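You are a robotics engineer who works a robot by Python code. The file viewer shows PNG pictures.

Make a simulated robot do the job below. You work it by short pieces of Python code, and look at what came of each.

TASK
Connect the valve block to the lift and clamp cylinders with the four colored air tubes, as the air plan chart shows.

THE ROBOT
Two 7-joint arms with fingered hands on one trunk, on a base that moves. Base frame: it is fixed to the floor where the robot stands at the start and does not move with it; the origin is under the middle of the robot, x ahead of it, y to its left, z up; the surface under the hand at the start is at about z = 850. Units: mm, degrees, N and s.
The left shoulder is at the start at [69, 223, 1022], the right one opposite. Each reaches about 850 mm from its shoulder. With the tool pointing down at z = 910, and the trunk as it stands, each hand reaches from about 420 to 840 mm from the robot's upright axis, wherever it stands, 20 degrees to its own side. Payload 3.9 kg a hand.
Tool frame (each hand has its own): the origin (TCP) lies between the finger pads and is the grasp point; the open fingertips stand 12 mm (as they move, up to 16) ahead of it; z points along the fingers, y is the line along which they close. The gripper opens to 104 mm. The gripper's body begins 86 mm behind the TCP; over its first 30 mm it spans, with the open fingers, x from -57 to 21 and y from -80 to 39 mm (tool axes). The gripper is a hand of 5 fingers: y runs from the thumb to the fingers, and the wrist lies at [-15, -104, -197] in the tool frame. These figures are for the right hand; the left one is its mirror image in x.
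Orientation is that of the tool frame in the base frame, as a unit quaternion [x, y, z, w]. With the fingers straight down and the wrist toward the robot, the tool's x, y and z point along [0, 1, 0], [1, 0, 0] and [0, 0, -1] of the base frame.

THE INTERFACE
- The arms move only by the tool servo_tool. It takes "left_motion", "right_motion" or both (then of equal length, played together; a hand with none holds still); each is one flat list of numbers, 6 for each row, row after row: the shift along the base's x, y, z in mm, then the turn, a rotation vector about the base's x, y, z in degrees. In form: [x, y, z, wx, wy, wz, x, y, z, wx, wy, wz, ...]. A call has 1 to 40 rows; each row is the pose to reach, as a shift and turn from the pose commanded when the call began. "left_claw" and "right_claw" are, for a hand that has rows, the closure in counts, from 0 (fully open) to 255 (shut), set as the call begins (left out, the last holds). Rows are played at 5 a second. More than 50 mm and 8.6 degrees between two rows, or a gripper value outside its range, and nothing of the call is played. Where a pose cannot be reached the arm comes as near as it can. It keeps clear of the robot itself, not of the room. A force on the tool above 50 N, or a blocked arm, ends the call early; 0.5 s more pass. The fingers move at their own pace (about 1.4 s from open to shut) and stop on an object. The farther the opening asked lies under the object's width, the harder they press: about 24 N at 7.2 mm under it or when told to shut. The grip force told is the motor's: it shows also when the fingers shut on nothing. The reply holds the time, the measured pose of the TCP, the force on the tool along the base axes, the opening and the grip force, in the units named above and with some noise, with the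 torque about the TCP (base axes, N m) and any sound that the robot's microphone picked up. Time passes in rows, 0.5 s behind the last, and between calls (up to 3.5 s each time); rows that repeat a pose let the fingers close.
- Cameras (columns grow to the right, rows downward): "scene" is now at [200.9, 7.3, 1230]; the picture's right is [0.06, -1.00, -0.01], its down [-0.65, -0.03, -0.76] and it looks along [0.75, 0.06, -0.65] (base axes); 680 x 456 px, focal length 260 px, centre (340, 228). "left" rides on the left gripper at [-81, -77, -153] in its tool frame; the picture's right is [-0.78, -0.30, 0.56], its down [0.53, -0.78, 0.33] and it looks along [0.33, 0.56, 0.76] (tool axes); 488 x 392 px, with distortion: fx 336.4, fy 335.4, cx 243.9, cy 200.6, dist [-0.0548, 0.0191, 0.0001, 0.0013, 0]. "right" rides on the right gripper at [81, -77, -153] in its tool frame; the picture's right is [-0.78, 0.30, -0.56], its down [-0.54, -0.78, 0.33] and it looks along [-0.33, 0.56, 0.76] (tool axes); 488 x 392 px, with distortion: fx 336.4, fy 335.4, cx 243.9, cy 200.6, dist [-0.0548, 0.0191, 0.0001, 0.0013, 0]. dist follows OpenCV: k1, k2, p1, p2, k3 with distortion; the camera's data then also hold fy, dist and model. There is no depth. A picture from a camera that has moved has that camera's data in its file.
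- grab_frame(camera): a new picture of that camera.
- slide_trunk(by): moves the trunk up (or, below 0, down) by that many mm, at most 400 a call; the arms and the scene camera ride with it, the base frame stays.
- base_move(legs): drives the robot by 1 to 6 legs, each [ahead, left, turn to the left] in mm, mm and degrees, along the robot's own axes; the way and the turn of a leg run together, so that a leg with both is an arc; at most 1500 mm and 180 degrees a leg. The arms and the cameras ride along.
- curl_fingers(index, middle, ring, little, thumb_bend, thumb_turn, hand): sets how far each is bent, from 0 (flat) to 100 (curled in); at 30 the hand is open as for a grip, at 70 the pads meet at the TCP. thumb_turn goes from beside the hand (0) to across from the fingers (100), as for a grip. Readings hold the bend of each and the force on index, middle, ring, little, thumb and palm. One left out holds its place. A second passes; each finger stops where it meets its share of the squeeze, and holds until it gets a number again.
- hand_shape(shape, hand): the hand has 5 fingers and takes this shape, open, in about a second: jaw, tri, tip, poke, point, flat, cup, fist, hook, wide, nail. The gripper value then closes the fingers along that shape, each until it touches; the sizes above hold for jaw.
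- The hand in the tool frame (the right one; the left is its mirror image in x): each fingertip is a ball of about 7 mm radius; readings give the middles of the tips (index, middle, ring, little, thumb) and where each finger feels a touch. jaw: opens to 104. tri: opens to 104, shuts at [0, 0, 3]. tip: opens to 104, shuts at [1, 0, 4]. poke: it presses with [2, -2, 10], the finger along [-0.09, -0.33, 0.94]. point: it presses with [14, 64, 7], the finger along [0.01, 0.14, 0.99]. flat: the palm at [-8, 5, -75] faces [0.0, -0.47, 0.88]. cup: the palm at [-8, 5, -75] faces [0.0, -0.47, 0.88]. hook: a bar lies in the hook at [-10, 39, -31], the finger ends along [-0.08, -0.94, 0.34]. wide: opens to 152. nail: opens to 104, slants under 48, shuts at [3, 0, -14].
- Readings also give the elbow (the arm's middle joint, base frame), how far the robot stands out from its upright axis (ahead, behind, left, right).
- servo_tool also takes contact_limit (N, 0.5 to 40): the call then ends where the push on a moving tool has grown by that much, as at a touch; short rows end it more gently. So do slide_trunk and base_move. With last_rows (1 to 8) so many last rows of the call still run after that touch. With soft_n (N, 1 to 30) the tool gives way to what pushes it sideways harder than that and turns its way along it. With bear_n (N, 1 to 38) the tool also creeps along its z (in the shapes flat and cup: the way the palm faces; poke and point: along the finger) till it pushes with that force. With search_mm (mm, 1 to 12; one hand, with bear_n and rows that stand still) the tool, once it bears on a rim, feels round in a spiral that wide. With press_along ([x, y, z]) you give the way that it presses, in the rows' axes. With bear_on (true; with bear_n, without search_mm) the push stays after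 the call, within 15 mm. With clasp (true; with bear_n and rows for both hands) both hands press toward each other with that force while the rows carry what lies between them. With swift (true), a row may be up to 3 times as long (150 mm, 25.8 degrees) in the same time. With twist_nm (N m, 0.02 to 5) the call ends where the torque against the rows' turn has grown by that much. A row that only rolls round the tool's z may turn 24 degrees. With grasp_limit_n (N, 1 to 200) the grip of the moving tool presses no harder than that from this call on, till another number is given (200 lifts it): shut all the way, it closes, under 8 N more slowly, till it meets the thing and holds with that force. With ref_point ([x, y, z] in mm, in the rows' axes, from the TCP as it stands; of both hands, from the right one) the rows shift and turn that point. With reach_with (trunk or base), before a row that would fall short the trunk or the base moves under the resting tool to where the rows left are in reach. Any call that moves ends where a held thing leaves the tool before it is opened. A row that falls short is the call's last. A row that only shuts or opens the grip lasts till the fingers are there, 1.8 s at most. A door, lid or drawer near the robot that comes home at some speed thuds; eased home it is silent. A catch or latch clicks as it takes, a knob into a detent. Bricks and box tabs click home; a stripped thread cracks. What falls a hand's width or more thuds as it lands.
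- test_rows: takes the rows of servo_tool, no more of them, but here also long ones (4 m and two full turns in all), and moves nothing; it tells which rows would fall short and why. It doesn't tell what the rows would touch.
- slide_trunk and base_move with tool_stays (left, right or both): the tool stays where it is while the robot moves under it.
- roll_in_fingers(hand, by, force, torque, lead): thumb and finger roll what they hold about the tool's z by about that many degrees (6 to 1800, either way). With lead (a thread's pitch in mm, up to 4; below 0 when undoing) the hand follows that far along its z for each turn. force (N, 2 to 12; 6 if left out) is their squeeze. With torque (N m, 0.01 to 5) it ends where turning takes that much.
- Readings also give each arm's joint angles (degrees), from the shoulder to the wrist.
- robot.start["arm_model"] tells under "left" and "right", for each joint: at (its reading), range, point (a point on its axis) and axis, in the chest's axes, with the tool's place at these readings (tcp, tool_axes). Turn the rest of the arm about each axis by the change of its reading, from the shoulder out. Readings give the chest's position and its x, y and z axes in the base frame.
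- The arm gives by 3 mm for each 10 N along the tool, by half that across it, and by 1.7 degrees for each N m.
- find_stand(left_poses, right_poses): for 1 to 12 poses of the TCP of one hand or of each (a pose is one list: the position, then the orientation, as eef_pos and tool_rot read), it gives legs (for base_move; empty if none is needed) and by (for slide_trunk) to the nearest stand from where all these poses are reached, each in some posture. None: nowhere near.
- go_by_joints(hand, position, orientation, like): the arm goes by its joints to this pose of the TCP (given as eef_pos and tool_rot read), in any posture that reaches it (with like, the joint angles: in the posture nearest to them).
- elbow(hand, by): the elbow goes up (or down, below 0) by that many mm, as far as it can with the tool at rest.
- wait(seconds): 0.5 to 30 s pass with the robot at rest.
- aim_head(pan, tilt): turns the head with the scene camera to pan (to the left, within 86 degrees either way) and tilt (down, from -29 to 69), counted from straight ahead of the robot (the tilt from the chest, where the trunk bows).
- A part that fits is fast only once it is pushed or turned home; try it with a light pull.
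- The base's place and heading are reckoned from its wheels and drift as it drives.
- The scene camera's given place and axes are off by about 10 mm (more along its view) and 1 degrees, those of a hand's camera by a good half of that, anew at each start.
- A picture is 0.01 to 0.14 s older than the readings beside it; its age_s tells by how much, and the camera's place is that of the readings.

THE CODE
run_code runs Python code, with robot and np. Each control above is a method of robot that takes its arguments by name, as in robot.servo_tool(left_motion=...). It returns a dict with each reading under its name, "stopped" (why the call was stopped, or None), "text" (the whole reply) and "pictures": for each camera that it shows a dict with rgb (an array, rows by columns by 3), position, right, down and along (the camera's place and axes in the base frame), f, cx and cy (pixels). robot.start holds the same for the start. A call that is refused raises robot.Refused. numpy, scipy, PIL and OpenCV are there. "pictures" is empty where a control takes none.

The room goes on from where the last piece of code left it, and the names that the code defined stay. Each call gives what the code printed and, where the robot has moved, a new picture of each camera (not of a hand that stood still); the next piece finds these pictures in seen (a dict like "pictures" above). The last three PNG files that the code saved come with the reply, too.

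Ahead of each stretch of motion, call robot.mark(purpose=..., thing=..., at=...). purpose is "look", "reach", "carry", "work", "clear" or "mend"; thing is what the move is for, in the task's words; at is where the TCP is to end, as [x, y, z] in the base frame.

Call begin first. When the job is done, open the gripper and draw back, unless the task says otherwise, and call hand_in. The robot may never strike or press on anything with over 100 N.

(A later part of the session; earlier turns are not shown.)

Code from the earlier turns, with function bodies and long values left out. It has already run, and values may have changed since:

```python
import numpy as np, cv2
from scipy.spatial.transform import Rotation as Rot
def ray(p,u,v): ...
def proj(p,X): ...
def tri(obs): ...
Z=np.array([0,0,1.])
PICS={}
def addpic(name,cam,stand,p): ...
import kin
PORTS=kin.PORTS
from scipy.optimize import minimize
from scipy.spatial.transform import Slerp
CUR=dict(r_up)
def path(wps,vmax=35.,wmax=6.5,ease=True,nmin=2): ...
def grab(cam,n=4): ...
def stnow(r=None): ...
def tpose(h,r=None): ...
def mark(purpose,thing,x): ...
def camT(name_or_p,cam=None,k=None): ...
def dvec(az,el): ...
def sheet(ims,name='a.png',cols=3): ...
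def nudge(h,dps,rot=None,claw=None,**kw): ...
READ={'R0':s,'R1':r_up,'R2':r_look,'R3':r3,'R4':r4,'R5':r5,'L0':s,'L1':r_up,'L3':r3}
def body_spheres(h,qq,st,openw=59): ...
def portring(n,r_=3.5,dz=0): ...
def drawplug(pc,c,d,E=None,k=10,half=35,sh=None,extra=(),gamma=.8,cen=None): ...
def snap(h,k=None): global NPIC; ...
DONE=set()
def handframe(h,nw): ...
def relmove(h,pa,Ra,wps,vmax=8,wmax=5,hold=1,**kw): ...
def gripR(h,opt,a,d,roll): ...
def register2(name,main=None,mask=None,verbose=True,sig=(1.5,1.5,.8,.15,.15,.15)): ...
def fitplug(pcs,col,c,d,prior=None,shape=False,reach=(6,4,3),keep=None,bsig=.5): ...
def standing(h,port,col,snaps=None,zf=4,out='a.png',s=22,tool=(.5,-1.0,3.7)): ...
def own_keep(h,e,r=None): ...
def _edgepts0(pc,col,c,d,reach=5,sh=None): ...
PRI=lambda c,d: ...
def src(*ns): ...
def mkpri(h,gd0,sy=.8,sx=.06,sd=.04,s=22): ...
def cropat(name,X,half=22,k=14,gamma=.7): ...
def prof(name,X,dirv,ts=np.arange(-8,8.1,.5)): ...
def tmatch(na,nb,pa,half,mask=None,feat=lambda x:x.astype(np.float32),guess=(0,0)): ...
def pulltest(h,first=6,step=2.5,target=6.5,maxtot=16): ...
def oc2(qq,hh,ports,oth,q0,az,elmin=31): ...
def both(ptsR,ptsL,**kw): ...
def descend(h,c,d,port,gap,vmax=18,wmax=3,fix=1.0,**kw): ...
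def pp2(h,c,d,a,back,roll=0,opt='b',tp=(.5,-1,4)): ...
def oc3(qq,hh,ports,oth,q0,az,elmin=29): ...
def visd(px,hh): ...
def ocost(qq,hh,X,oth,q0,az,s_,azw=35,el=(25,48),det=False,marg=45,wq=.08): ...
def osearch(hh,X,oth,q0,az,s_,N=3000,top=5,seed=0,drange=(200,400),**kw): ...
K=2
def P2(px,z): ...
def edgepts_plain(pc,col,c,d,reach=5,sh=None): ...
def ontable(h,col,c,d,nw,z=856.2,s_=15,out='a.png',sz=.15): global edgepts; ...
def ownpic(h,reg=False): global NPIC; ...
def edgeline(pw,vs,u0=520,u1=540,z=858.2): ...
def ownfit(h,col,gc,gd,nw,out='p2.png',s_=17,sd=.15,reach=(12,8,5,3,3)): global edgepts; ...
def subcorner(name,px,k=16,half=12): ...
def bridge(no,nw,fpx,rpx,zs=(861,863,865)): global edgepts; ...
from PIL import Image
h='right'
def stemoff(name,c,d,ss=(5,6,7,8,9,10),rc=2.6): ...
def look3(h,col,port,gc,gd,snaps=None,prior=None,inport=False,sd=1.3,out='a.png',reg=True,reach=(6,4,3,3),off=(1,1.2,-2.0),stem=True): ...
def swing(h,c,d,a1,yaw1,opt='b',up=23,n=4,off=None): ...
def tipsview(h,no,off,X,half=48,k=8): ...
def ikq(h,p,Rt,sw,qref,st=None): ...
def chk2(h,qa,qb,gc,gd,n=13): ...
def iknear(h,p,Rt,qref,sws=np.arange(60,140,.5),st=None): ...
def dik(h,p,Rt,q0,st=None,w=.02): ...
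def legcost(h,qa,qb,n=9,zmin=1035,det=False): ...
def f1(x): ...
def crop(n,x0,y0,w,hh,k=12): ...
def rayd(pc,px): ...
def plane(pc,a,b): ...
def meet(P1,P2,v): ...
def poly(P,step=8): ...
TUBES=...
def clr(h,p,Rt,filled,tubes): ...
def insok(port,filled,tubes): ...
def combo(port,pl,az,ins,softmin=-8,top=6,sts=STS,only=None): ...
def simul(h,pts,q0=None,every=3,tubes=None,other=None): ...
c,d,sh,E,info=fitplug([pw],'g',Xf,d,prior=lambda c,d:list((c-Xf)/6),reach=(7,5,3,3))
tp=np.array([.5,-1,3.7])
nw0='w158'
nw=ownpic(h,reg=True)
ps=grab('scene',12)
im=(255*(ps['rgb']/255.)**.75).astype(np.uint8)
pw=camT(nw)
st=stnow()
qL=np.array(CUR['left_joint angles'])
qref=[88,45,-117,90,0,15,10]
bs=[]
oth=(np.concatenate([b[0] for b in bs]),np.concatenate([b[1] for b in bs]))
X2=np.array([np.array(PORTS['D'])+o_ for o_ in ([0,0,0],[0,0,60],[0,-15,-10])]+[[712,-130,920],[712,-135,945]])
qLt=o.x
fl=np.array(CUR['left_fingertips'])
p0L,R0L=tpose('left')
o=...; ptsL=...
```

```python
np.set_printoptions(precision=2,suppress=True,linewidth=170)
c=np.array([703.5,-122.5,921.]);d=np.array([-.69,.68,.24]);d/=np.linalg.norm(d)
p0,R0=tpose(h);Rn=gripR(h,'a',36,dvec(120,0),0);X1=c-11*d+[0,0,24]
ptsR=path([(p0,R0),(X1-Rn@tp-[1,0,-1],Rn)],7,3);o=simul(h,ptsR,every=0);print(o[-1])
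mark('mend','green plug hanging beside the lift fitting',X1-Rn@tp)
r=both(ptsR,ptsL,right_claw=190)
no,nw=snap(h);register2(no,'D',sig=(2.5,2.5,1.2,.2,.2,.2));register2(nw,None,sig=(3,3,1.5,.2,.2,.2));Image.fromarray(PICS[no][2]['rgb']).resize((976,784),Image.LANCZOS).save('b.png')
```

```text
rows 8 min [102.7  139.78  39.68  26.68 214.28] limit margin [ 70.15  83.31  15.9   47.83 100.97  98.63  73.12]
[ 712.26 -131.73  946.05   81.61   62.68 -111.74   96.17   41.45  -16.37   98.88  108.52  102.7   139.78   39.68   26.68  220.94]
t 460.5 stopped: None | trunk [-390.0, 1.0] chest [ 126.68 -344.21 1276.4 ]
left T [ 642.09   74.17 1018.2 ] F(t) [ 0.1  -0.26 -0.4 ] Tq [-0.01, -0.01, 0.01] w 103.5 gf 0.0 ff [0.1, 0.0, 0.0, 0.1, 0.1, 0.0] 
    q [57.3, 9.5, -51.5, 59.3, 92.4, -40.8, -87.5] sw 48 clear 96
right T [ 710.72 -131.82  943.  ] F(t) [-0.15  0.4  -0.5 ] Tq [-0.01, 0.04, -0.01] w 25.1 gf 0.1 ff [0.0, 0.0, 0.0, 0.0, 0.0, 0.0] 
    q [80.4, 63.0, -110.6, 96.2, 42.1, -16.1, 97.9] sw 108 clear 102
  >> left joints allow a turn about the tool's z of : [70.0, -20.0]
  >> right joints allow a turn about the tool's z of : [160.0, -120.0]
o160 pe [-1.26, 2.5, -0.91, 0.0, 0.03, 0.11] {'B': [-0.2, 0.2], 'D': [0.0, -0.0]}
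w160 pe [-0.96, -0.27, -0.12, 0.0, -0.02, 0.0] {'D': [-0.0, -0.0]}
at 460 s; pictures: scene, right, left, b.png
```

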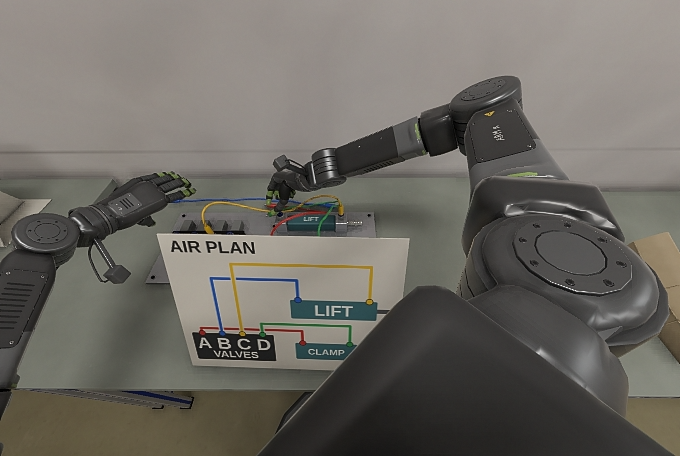

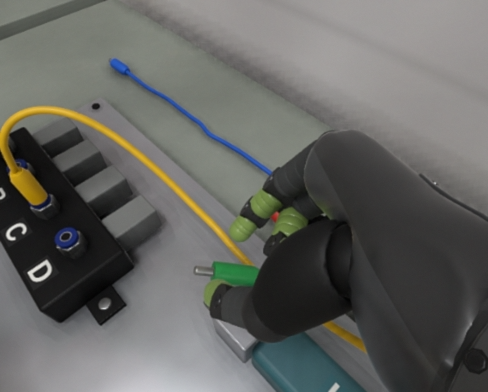

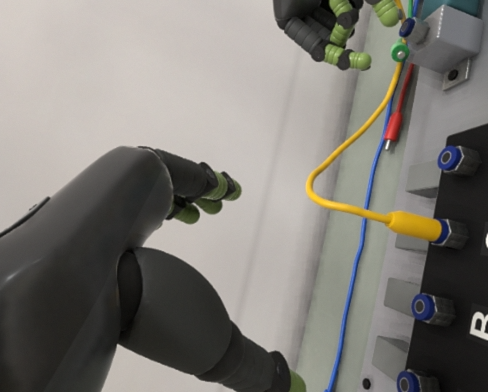

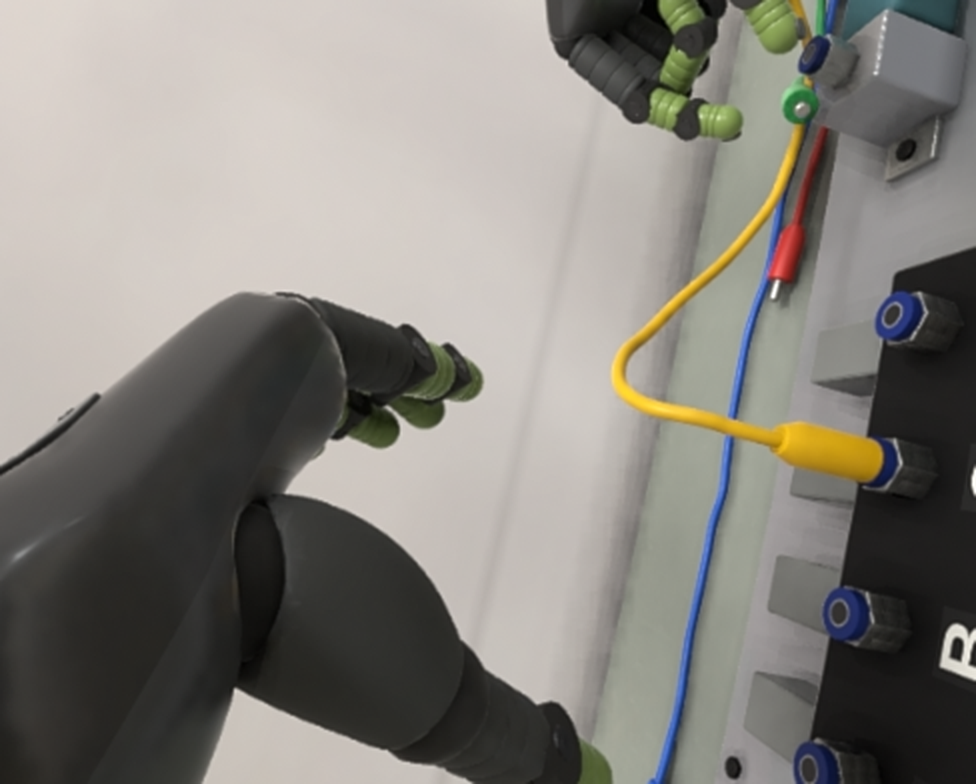

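```python
register2(no,'Lrear',sig=(2.5,2.5,1.2,.2,.2,.2));po=camT(no);pw=camT(nw)
Xt,e=tri([(po,400.8,54),(pw,195.5,269.8)]);print('tip',Xt,e)
Xf,e=tri([(po,399.3,51.5),(pw,214,271.5)]);print('front',Xf,e)
d=np.array([-.76,.57,.3]);d/=np.linalg.norm(d)
c,d,sh,E,info=fitplug([po,pw],'g',Xf,d,prior=lambda c,d:list((c+11*d-Xt)/1.),reach=(4,3,3));print(c,d,info,'az',np.degrees(np.arctan2(d[1],d[0])),'el',np.degrees(np.arcsin(d[2])))
p_h,R_h=handframe(h,nw);f=np.array(CUR[h+'_fingertips']);ft=p_h+f@R_h.T;print(ft[[0,4]],p_h-tpose(h)[0])
def circ(pc,X,rad):
    v=X-pc['position'];v/=np.linalg.norm(v);a=np.cross(v,Z);a/=np.linalg.norm(a);b=np.cross(v,a);t=np.linspace(0,2*np.pi,30)[:,None];return X+rad*(a*np.cos(t)+b*np.sin(t))
ex=[(portring('Lrear',7.6),(255,255,0))]
sheet([drawplug(po,c,d,E[0],k=7,half=54,extra=ex+[(circ(po,ft[j],7),(255,255,0)) for j in (0,4)],cen=c+[0,0,8]),drawplug(pw,c,d,E[1],k=9,half=42,extra=ex)],'a.png')
```

```text
o160 pe [-1.37, 2.74, -0.96, 0.05, 0.04, 0.09] {'B': [-0.1, 0.1], 'D': [0.1, -0.0], 'Lrear': [0.0, -0.0]}
tip [ 696.89 -113.71  922.59] [0.2, 0.2]
front [ 705.23 -121.24  919.61] [0.2, 0.2]
[ 705.32 -119.83  918.83] [-0.68  0.66  0.31] [(49, -0.2, 0.21), (50, -1.08, 0.49)] az 135.89446474468315 el 18.213058092788756
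[[ 729.14 -119.07  938.73]
 [ 693.32 -140.03  938.74]] [ 2.02  0.6  -1.35]
at 460 s; pictures: a.png
```

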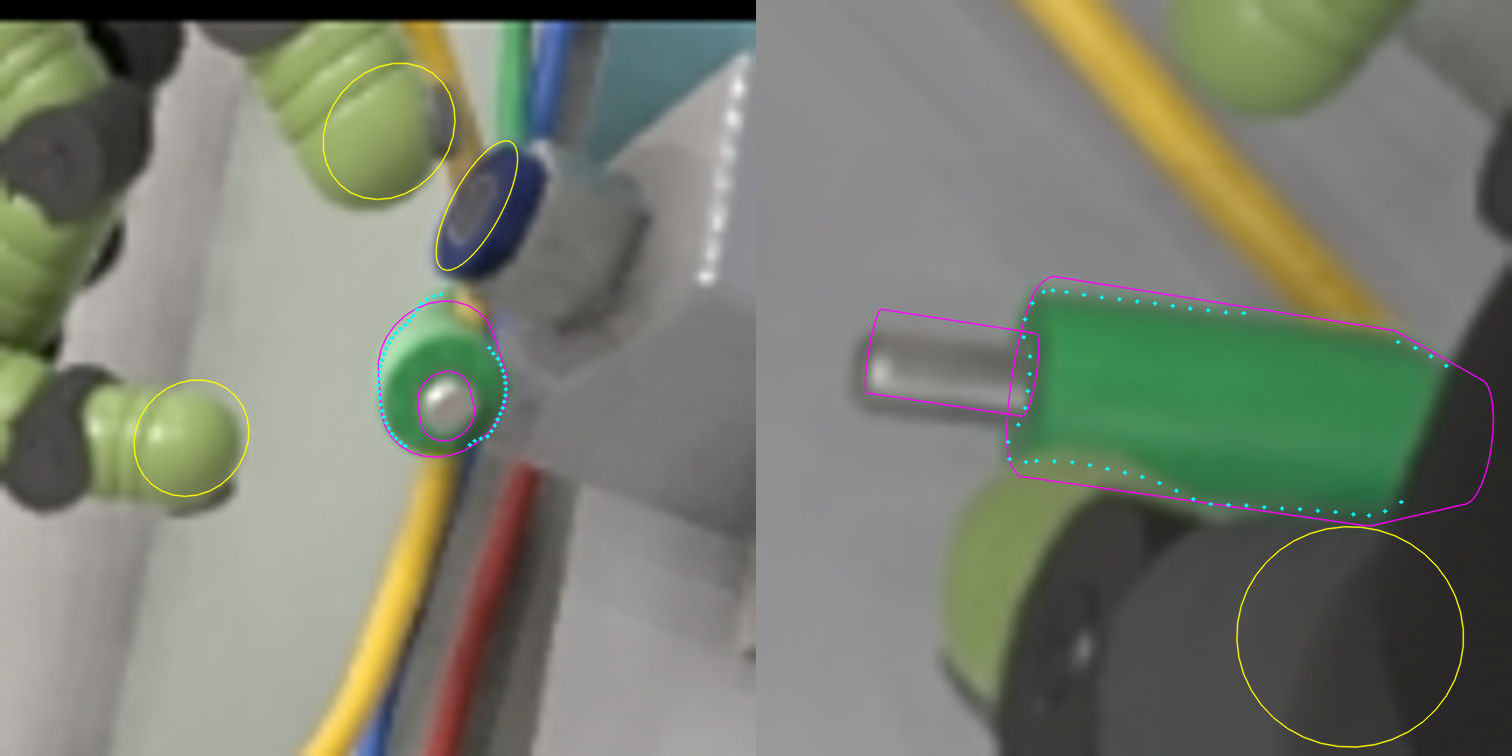

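```python
c=Xf.copy();d=(Xt-Xf)/np.linalg.norm(Xt-Xf);print(d)
Rn=gripR(h,'a',44,dvec(131,0),0);tp=np.array([.4,-.5,3.5]);X1=c-6.5*d+dvec(45,0)*1.0
w=[(X1+[0,0,14]-Rn@tp,Rn),(X1-Rn@tp,Rn)];o=simul(h,path([(p_h,R_h)]+w,5,3),every=0,tubes=[TUBES['y']]);print(o[-1])
r=relmove(h,p_h,R_h,w,vmax=5,wmax=3,hold=1,claw=200,contact_limit=2.5)
def hang(h,c,d,col='g',main='Lrear',k=7):
    no,nw=snap(h);register2(no,main,sig=(2.5,2.5,1.2,.2,.2,.2));register2(nw,None,sig=(3,3,1.5,.2,.2,.2));po=camT(no);pw=camT(nw)
    p_h,R_h=handframe(h,nw);f=np.array(CUR[h+'_fingertips']);ft=p_h+f@R_h.T;print('tips',ft[[0,4]].tolist(),p_h-tpose(h)[0])
    ex=[(portring(main,7.6),(255,255,0))]
    sheet([drawplug(po,c,d,None,k=9,half=42,extra=ex+[(circ(po,ft[j],7),(255,255,0)) for j in (0,4)],cen=c),drawplug(pw,c,d,None,k=9,half=42,extra=ex,cen=c)],'a.png');return no,nw
no,nw=hang(h,c,d)
```

```text
[-0.72  0.65  0.26]
rows 10 min [ 84.87 144.03  15.91  -3.09 163.78] limit margin [ 75.94  76.04   8.35  49.66 113.52 100.47  70.92]
[ 712.76 -126.47  920.18   90.95   53.04 -136.68   81.55   48.91   14.53   99.53  129.08   84.87  150.37   15.91   -3.09  171.  ]
t 463.0 stopped: None | trunk [-390.0, 1.0] chest [ 126.36 -344.18 1274.1 ]
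right T [ 710.87 -127.83  921.5 ] F(t) [0.65 0.47 0.6 ] Tq [-0.01, 0.01, -0.04] w 21.2 gf 0.1 ff [0.1, 0.0, 0.0, 0.1, 0.6, 0.1] 
    q [90.4, 54.9, -134.2, 83.6, 46.5, 12.4, 100.2] sw 127 clear 86
  >> right_touch : [None, None, None, None, [-6.3, -17.9, -0.2]]
  >> right joints allow a turn about the tool's z of : [20.0, -80.0]
o161 pe [-1.14, 2.52, -0.78, -0.01, 0.03, 0.09] {'B': [-0.2, 0.2], 'D': [0.2, -0.1]}
!! main port not found in o161
w161 pe [0.9, -1.06, 0.11, 0.02, 0.02, 0.01] {'D': [0.0, -0.0]}
tips [[723.7210443586254, -113.81534560698648, 919.7054839667879], [696.0306949738681, -138.05823443331616, 920.2944596066018]] [1.26 0.34 0.33]
at 463 s; pictures: scene, right, a.png
```

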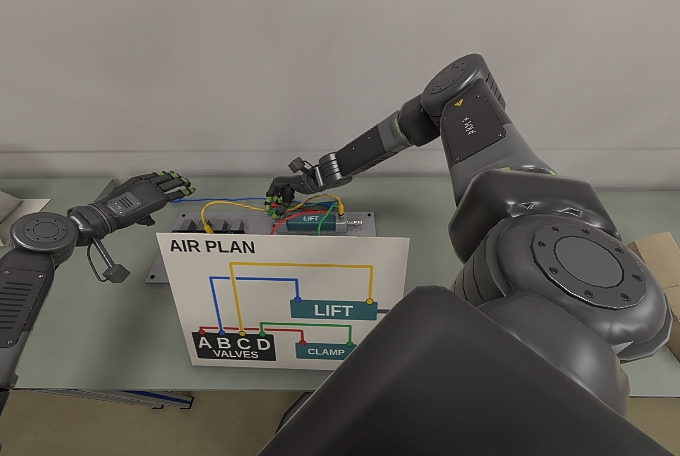

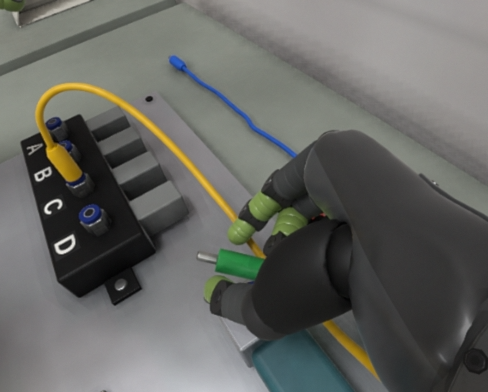

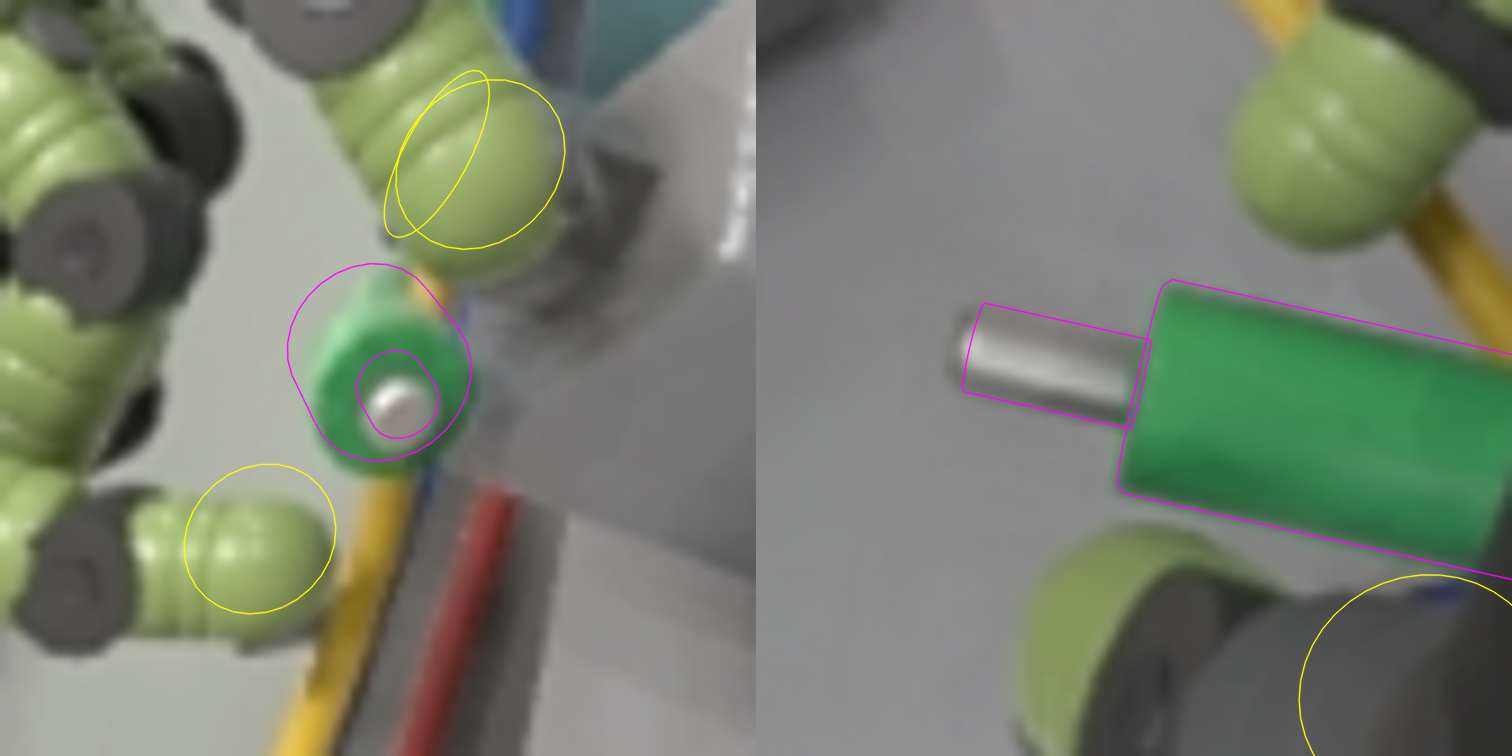

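```python
side=dvec(44,0);bk=-dvec(128,19)
dps=[side*4+[0,0,-1],side*9+[0,0,-2],side*12.5+bk*2+[0,0,-2.3],side*13.5+bk*6+[0,0,-2.3],side*13.5+bk*9+[0,0,-2.3],side*13.5+bk*9+[0,0,-2.3]]
r=nudge(h,dps,[[0,0,-t] for t in (1,3,5,6,6,6)],claw=211,contact_limit=3)
c2=c+side*12;d2=dvec(130,18);no,nw=hang(h,c2,d2)
```

```text
t 465.3 stopped: stopped in row 6 (right hand): the force on the tool changed by as much as was asked; the commanded pose now lies on the row's line, as far along as the tool got | trunk [-389.0, 2.0] chest [ 126.04 -343.92 1274.1 ]
right T [ 725.66 -122.74  917.5 ] F(t) [-0.88  1.71  2.  ] Tq [-0.04, 0.03, -0.02] w 13.1 gf 0.3 ff [0.6, 0.1, 0.1, 0.1, 3.1, 0.0] 
    q [83.9, 56.9, -124.3, 83.4, 50.2, 5.8, 96.0] sw 120 clear 82
  >> right_touch : [[-0.2, 5.4, 5.1], None, None, None, [-3.4, -18.9, -4.3]]
  >> right joints allow a turn about the tool's z of : [140.0, -80.0]
  >> stopped in row 6 (right hand) : the force on the tool changed by as much as was asked; the commanded pose now lies on the row's line, as far along as the tool got
o162 pe [-1.54, 2.98, -1.05, 0.16, 0.1, 0.16] {'B': [-0.0, 0.1], 'D': [-0.2, 0.1], 'Lrear': [0.0, -0.0]}
w162 pe [1.59, -0.09, 0.26, 0.0, -0.01, -0.06] {'A': [-0.1, 0.1], 'D': [0.1, -0.1]}
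tips [[734.5294003340239, -113.93348768908325, 914.1958906262023], [714.5944437434196, -129.22696049872567, 917.1228677616527]] [ 1.8  -0.63 -0.61]
at 465 s; pictures: scene, right, a.png
```

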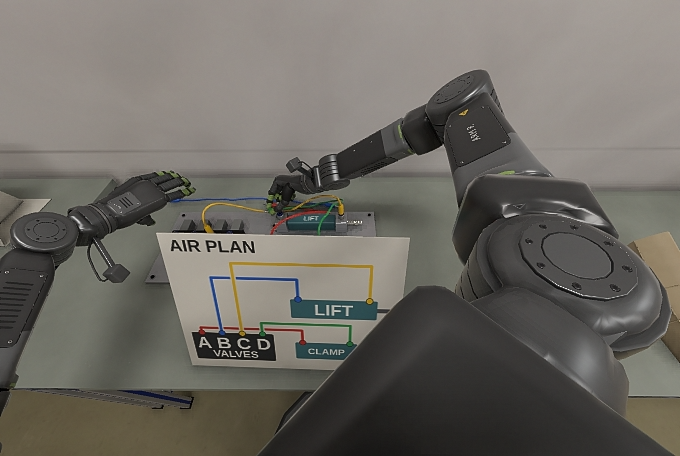

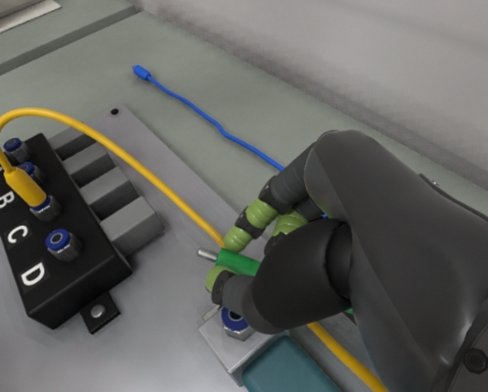

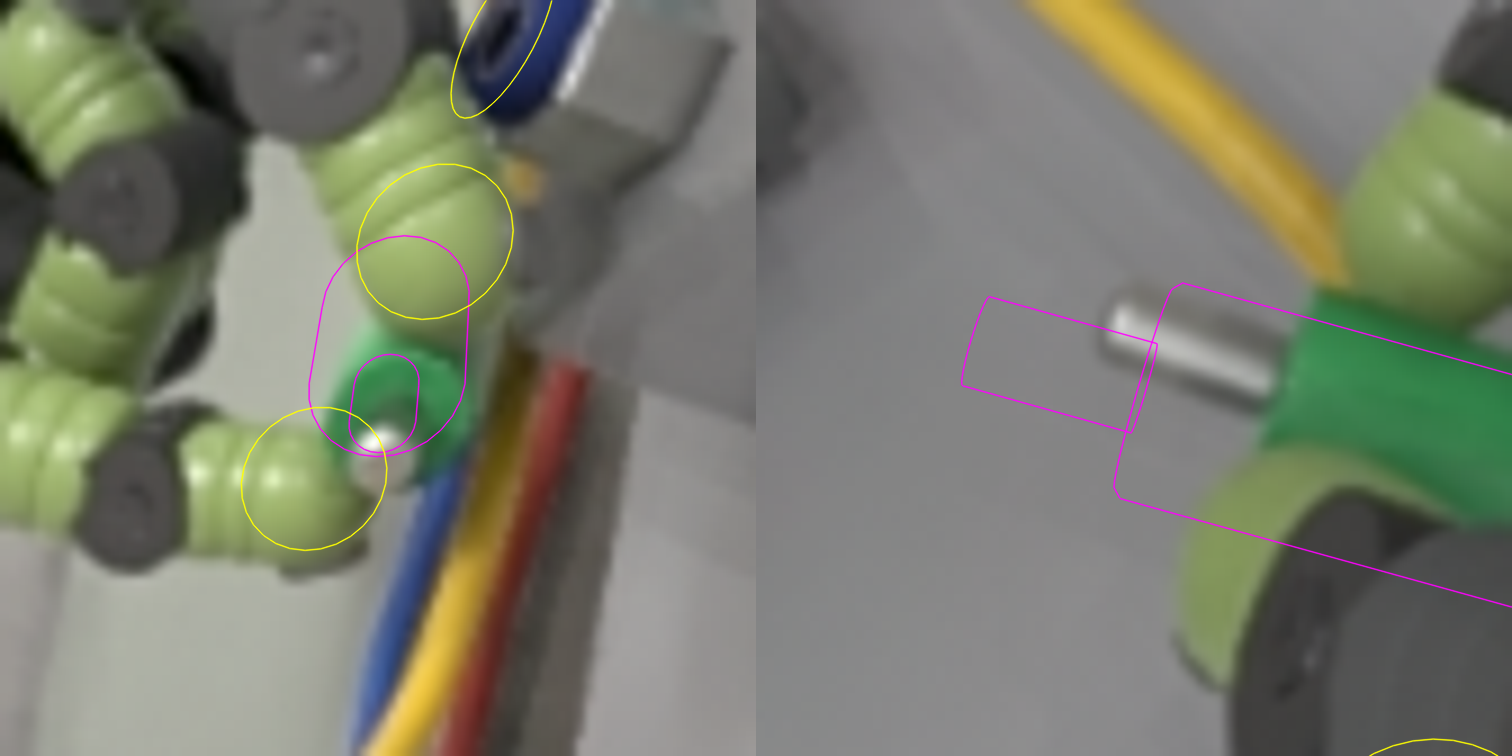

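```python
fw=dvec(128,0)
r=nudge(h,[fw*t+[0,0,z_] for t,z_ in ((1,1),(4,2),(11,3),(20,2),(28,0),(34,-2),(37,-3))],claw=255,grasp_limit_n=5)
print(r[h+'_fingertips'][0],r[h+'_fingertips'][4])
r=nudge(h,[[0,0,0],[0,0,0],-fw*3+[0,0,2],-fw*7+[0,0,4],-fw*9+[0,0,5],-fw*9+[0,0,5]],claw=188)
c2=c+side*8+fw*25+[0,0,-6];d2=dvec(130,8);no,nw=hang(h,c2,d2)
```

```text
t 467.3 stopped: None | trunk [-389.0, 2.0] chest [ 126.54 -344.03 1274.1 ]
right T [704.06 -94.94 913.9 ] F(t) [ 0.63 -0.06 -1.2 ] Tq [-0.01, 0.01, -0.01] w 7.6 gf 4.6 ff [4.1, 0.0, 0.1, 0.1, 3.9, 0.1] 
    q [75.2, 55.8, -110.9, 85.1, 49.5, -1.7, 92.3] sw 111 clear 78
  >> right_touch : [[0.2, 6.6, 5.3], None, None, None, [0.1, -7.0, 5.5]]
  >> right joints allow a turn about the tool's z of : [140.0, -80.0]
[1.1, 10.6, 3.3] [-0.1, -12.2, 3.1]
t 469.9 stopped: None | trunk [-389.0, 2.0] chest [ 126.49 -344.13 1274.1 ]
right T [ 709.55 -103.22  919.4 ] F(t) [1.11 0.27 0.1 ] Tq [-0.01, 0.01, 0.0] w 26.8 gf 0.0 ff [0.0, 0.0, 0.0, 0.0, 0.0, 0.0] 
    q [78.4, 56.5, -115.0, 85.5, 50.5, -0.1, 92.7] sw 114 clear 84
  >> right joints allow a turn about the tool's z of : [140.0, -80.0]
o163 pe [-1.14, 2.56, -0.83, -0.01, 0.03, 0.09] {'B': [-0.2, 0.2], 'D': [0.2, -0.1]}
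!! main port not found in o163
w163 pe [0.39, -0.44, 0.06, 0.01, 0.01, 0.0] {'D': [0.0, -0.0]}
tips [[725.9351335422442, -87.81327725128443, 915.2553695076294], [691.7928686206087, -112.631273595407, 916.2055292226121]] [ 0.8   1.03 -0.83]
at 470 s; pictures: scene, right, a.png
```

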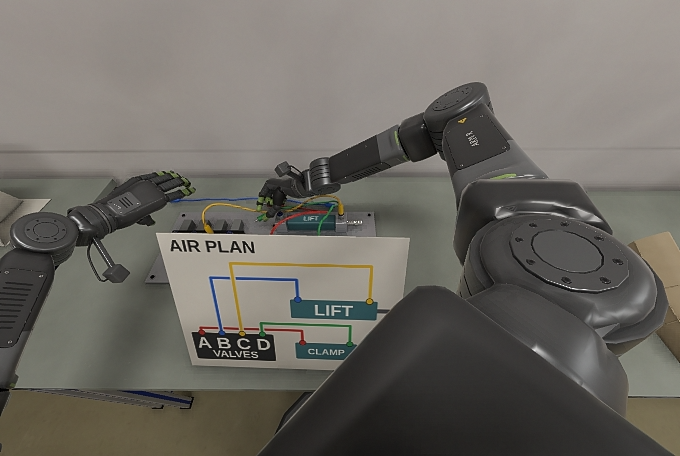

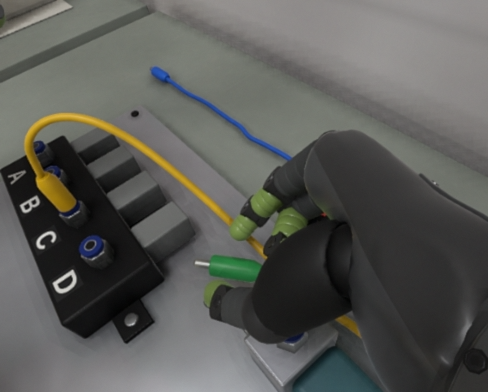

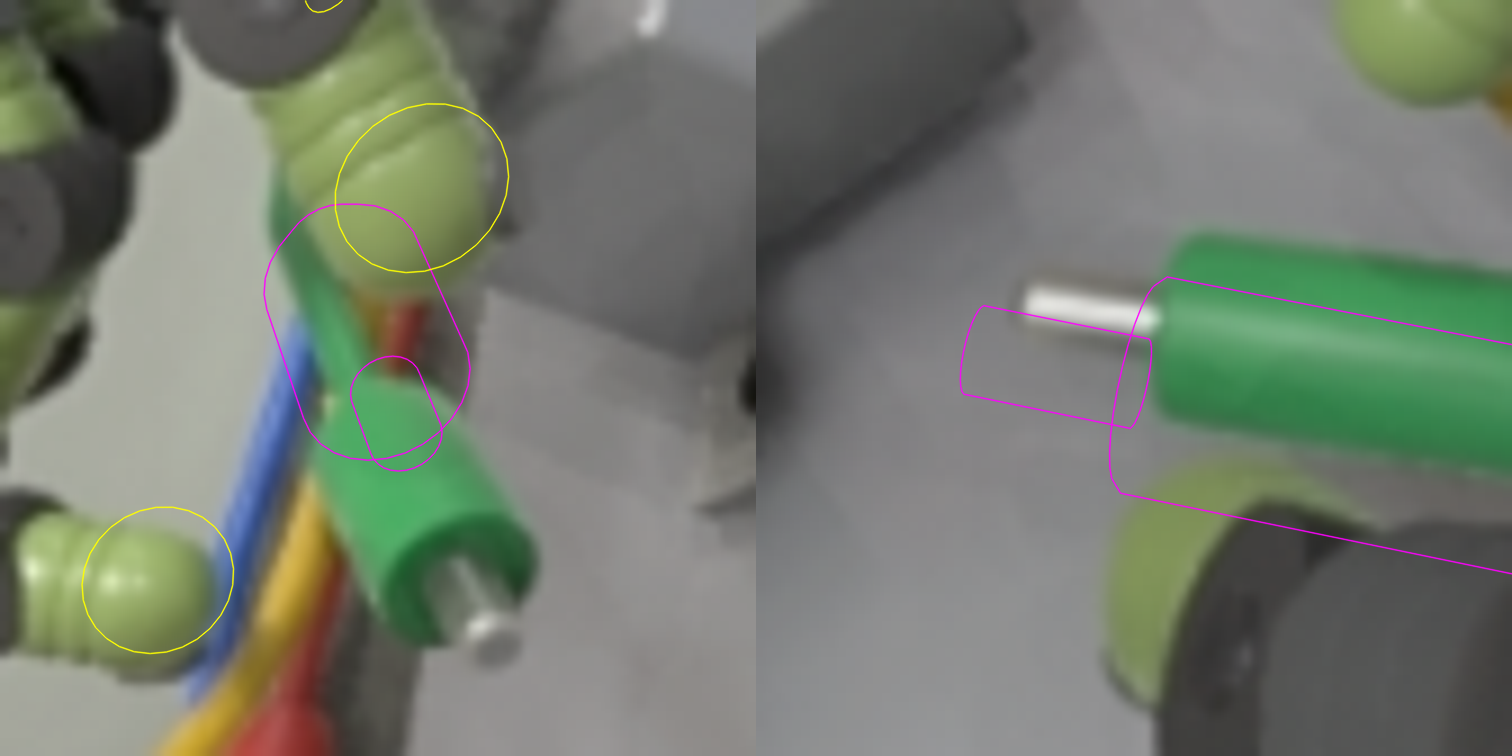

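```python
po=camT(no);pw=camT(nw)
def croppx(pc,cen,x,y,k=9,half=42):
    m=proj(pc,cen)[0];return int(m[0]-half)+(x+.5)/k-.5,int(m[1]-half)+(y+.5)/k-.5
Xt,e=tri([(po,*croppx(po,c2,492,642)),(pw,*croppx(pw,c2,1025-756,312))]);print('tip',Xt,e)
Xf,e=tri([(po,*croppx(po,c2,461,580)),(pw,*croppx(pw,c2,1180-756,325))]);print('front',Xf,e)
d=(Xt-Xf)/np.linalg.norm(Xt-Xf);p_h,R_h=handframe(h,nw)
c,d,sh,E,info=fitplug([po,pw],'g',Xf,d,prior=lambda c,d:list((c+11*d-Xt)/1.5),reach=(4,3,3),keep=lambda i,e:own_keep(h,e,READ[nw]) if i else np.ones(len(e),bool));print(c,d,info,'az',np.degrees(np.arctan2(d[1],d[0])),'el',np.degrees(np.arcsin(d[2])))
sheet([drawplug(po,c,d,E[0],k=9,half=42),drawplug(pw,c,d,E[1],k=9,half=42)],'a.png')
# yellow tube near the index finger
for a in ((215,209),(230,223),(262,252)):
    o,dr=ray(pw,*a);Py=plane(po,croppx(po,c2,180,750),croppx(po,c2,320,490));print('yellow',o+dr*(Py[1]-Py[0]@o)/(Py[0]@dr))
```

```text
tip [694.66 -76.62 898.47] [0.8, 0.8]
front [702.32 -85.17 897.94] [0.3, 0.3]
[702.68 -85.35 897.83] [-0.57  0.81 -0.11] [(36, -0.62, 0.6), (54, -0.65, 0.19)] az 124.99830569299651 el -6.544121072107363
yellow [725.14 -61.44 912.79]
yellow [727.2  -74.23 907.98]
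yellow [ 731.8  -100.03  898.08]
at 470 s; pictures: a.png
```

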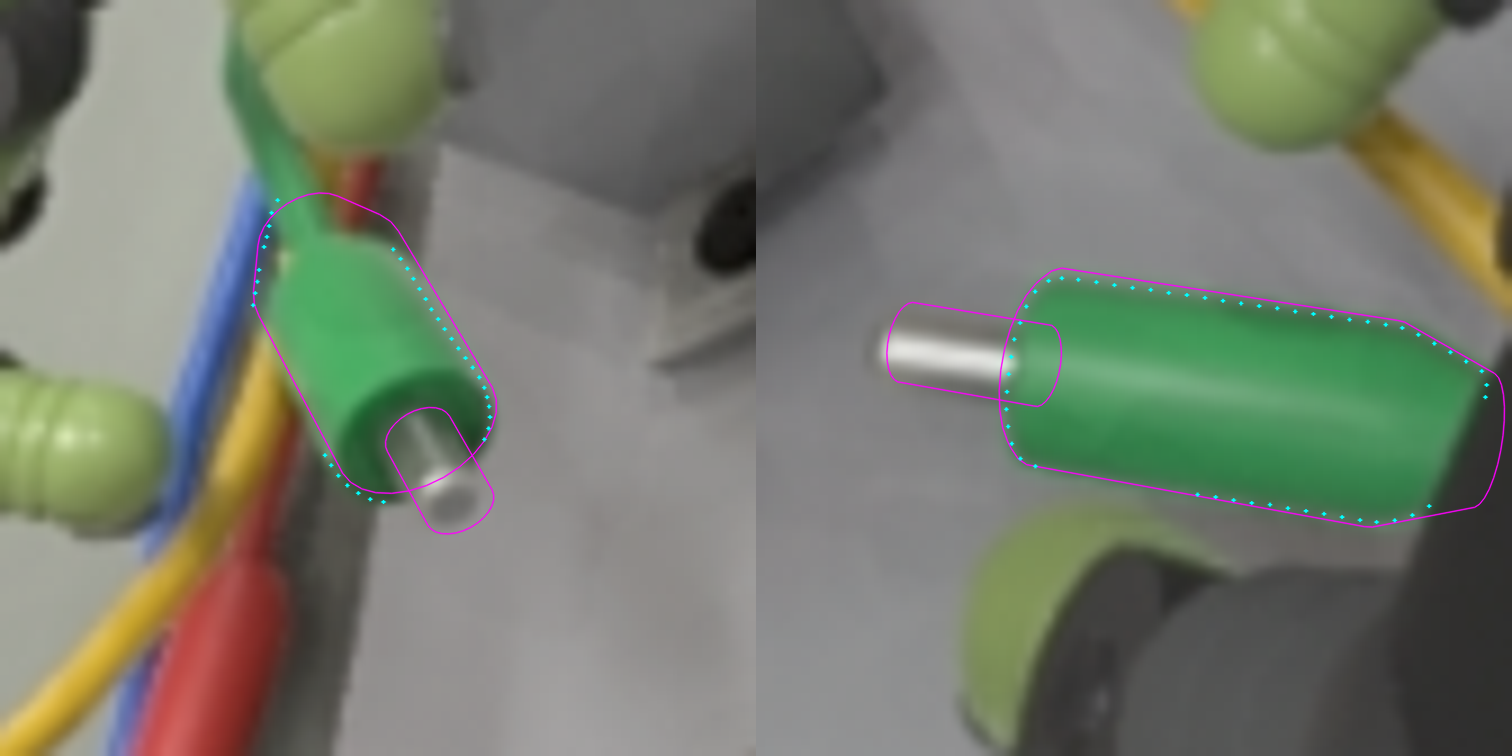

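```python
c=np.array([702.4,-85.2,897.9]);d=dvec(128,-2);Rn=gripR(h,'a',36,dvec(128,0),0);X1=c-14.5*d-dvec(38,0)*1+[0,0,-.5]
w=[(X1+[0,0,10]-Rn@tp,Rn),(X1-Rn@tp,Rn)];o=simul(h,path([(p_h,R_h)]+w,5,3),every=0,tubes=[TUBES['y']]);print(o[-1])
r=relmove(h,p_h,R_h,w,vmax=5,wmax=3,hold=1,claw=198,contact_limit=2.5)
no,nw=hang(h,c,d)
```

```text
rows 7 min [ 85.47 152.33   7.36  -2.01 152.88] limit margin [ 83.05  74.03  20.56  59.66 112.83 113.1   78.69]
[ 712.39  -98.8   900.5    84.64   51.03 -124.69   82.33   50.5    -1.66   92.46  119.92   85.74  154.4     7.36   -2.01  157.89]
t 471.7 stopped: None | trunk [-389.0, 2.0] chest [ 126.49 -343.9  1274.1 ]
right T [710.58 -97.76 902.1 ] F(t) [-0.55 -0.74 -0.6 ] Tq [0.03, 0.0, 0.02] w 22.2 gf 0.0 ff [0.0, 0.0, 0.0, 0.0, 0.0, 0.1] 
    q [83.7, 51.9, -123.0, 83.3, 50.3, -2.7, 91.7] sw 119 clear 85
  >> right joints allow a turn about the tool's z of : [130.0, -80.0]
o164 pe [-1.17, 2.56, -0.78, -0.01, 0.03, 0.09] {'B': [-0.2, 0.2], 'D': [0.2, -0.1]}
!! main port not found in o164
w164 pe [1.11, -1.21, 0.15, 0.02, 0.02, 0.01] {'D': [0.0, -0.0]}
tips [[725.616862253398, -85.18143497089719, 896.8632269926495], [695.9009192142134, -109.52107399289466, 898.6365576360429]] [ 2.25 -0.79 -1.14]
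at 472 s; pictures: scene, right, a.png
```

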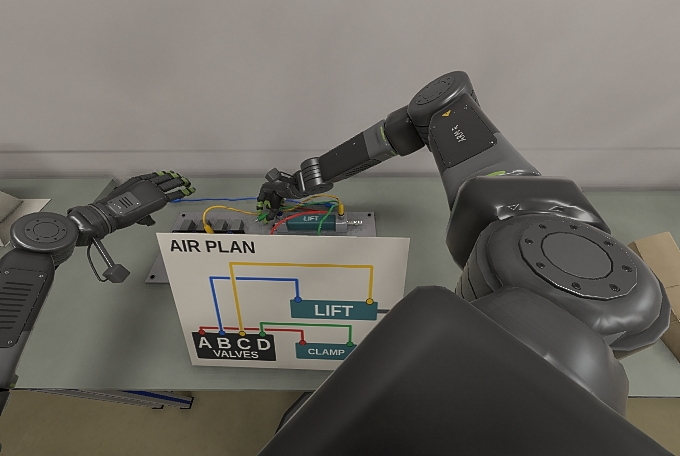

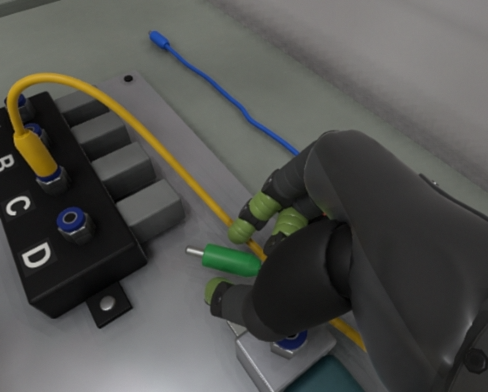

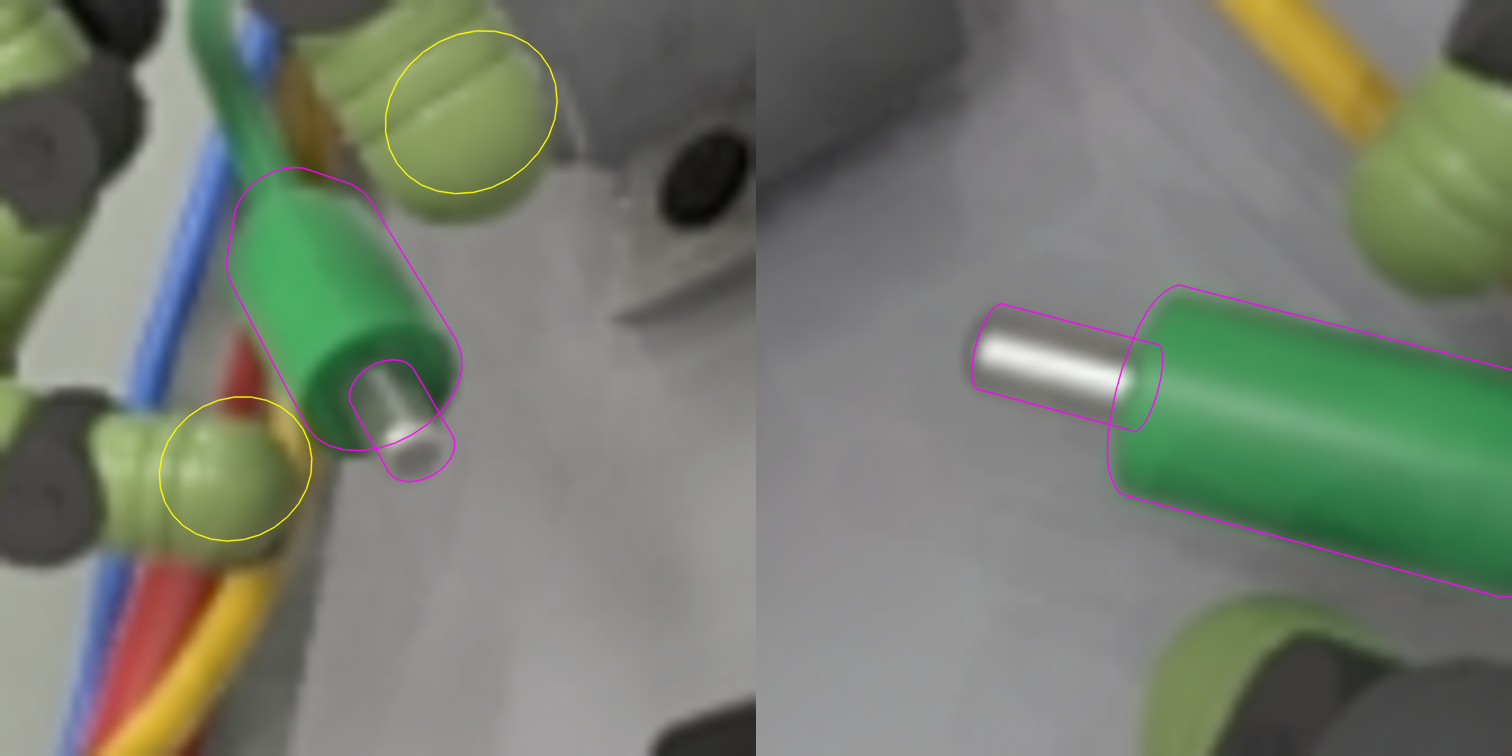

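```python
r=nudge(h,[[.3,.3,-1.8]]*5,claw=255,grasp_limit_n=7.5);print(r[h+'_fingertips'][0],r[h+'_fingertips'][4])
no,nw=hang(h,c,d);p_h,R_h=handframe(h,nw)
gc,gd,c,d=look3(h,'g','D',(c-p_h)@R_h,d@R_h,snaps=(no,nw),prior=mkpri(h,d@R_h,.6,.15,.1,14.5),reg=False,out='b.png',stem=False)
```

```text
t 473.2 stopped: None | trunk [-389.0, 2.0] chest [ 126.49 -343.9  1274.1 ]
right T [711.96 -98.6  900.2 ] F(t) [ 0.53  0.2  -0.2 ] Tq [0.04, -0.01, 0.04] w 0.2 gf 7.0 ff [0.0, 0.0, 0.0, 0.0, 0.0, 0.0] 
    q [83.4, 51.8, -122.9, 83.0, 50.4, -2.5, 91.7] sw 119 clear 84
  >> left_mean force : [0.08, -0.22, -0.18]
  >> right_mean force : [0.01, 0.13, -0.06]
  >> right joints allow a turn about the tool's z of : [130.0, -80.0]
[2.1, 3.3, 4.7] [0.9, -7.3, 2.9]
o165 pe [-1.19, 2.52, -0.77, -0.01, 0.03, 0.09] {'B': [-0.2, 0.2], 'D': [0.2, -0.1]}
!! main port not found in o165
w165 pe [2.03, -0.8, 0.23, 0.01, 0.03, 0.01] {'D': [0.0, -0.0]}
tips [[712.9545790592015, -92.27490878162415, 896.2206095004394], [705.8214974353064, -100.37250692758668, 896.9874542131118]] [ 1.13  0.77 -1.42]
in hand [ 5.06 -1.9  16.38] [0.632, 0.001, 0.775] n 17 15 shrink [-0.67 -0.26] dl [ 0.67  1.22 -0.28] tcp-read [ 1.8   1.99 -1.7 ] 
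front [703.81 -86.91 888.27] dir [-0.593, 0.765, -0.252] tilt 75.4 tip - port [ 51.67 -57.16 -21.65]
outward of index 5.1, of thumb 5.3; pinch 12.0 behind the front
at 473 s; pictures: scene, right, a.png, b.png
```

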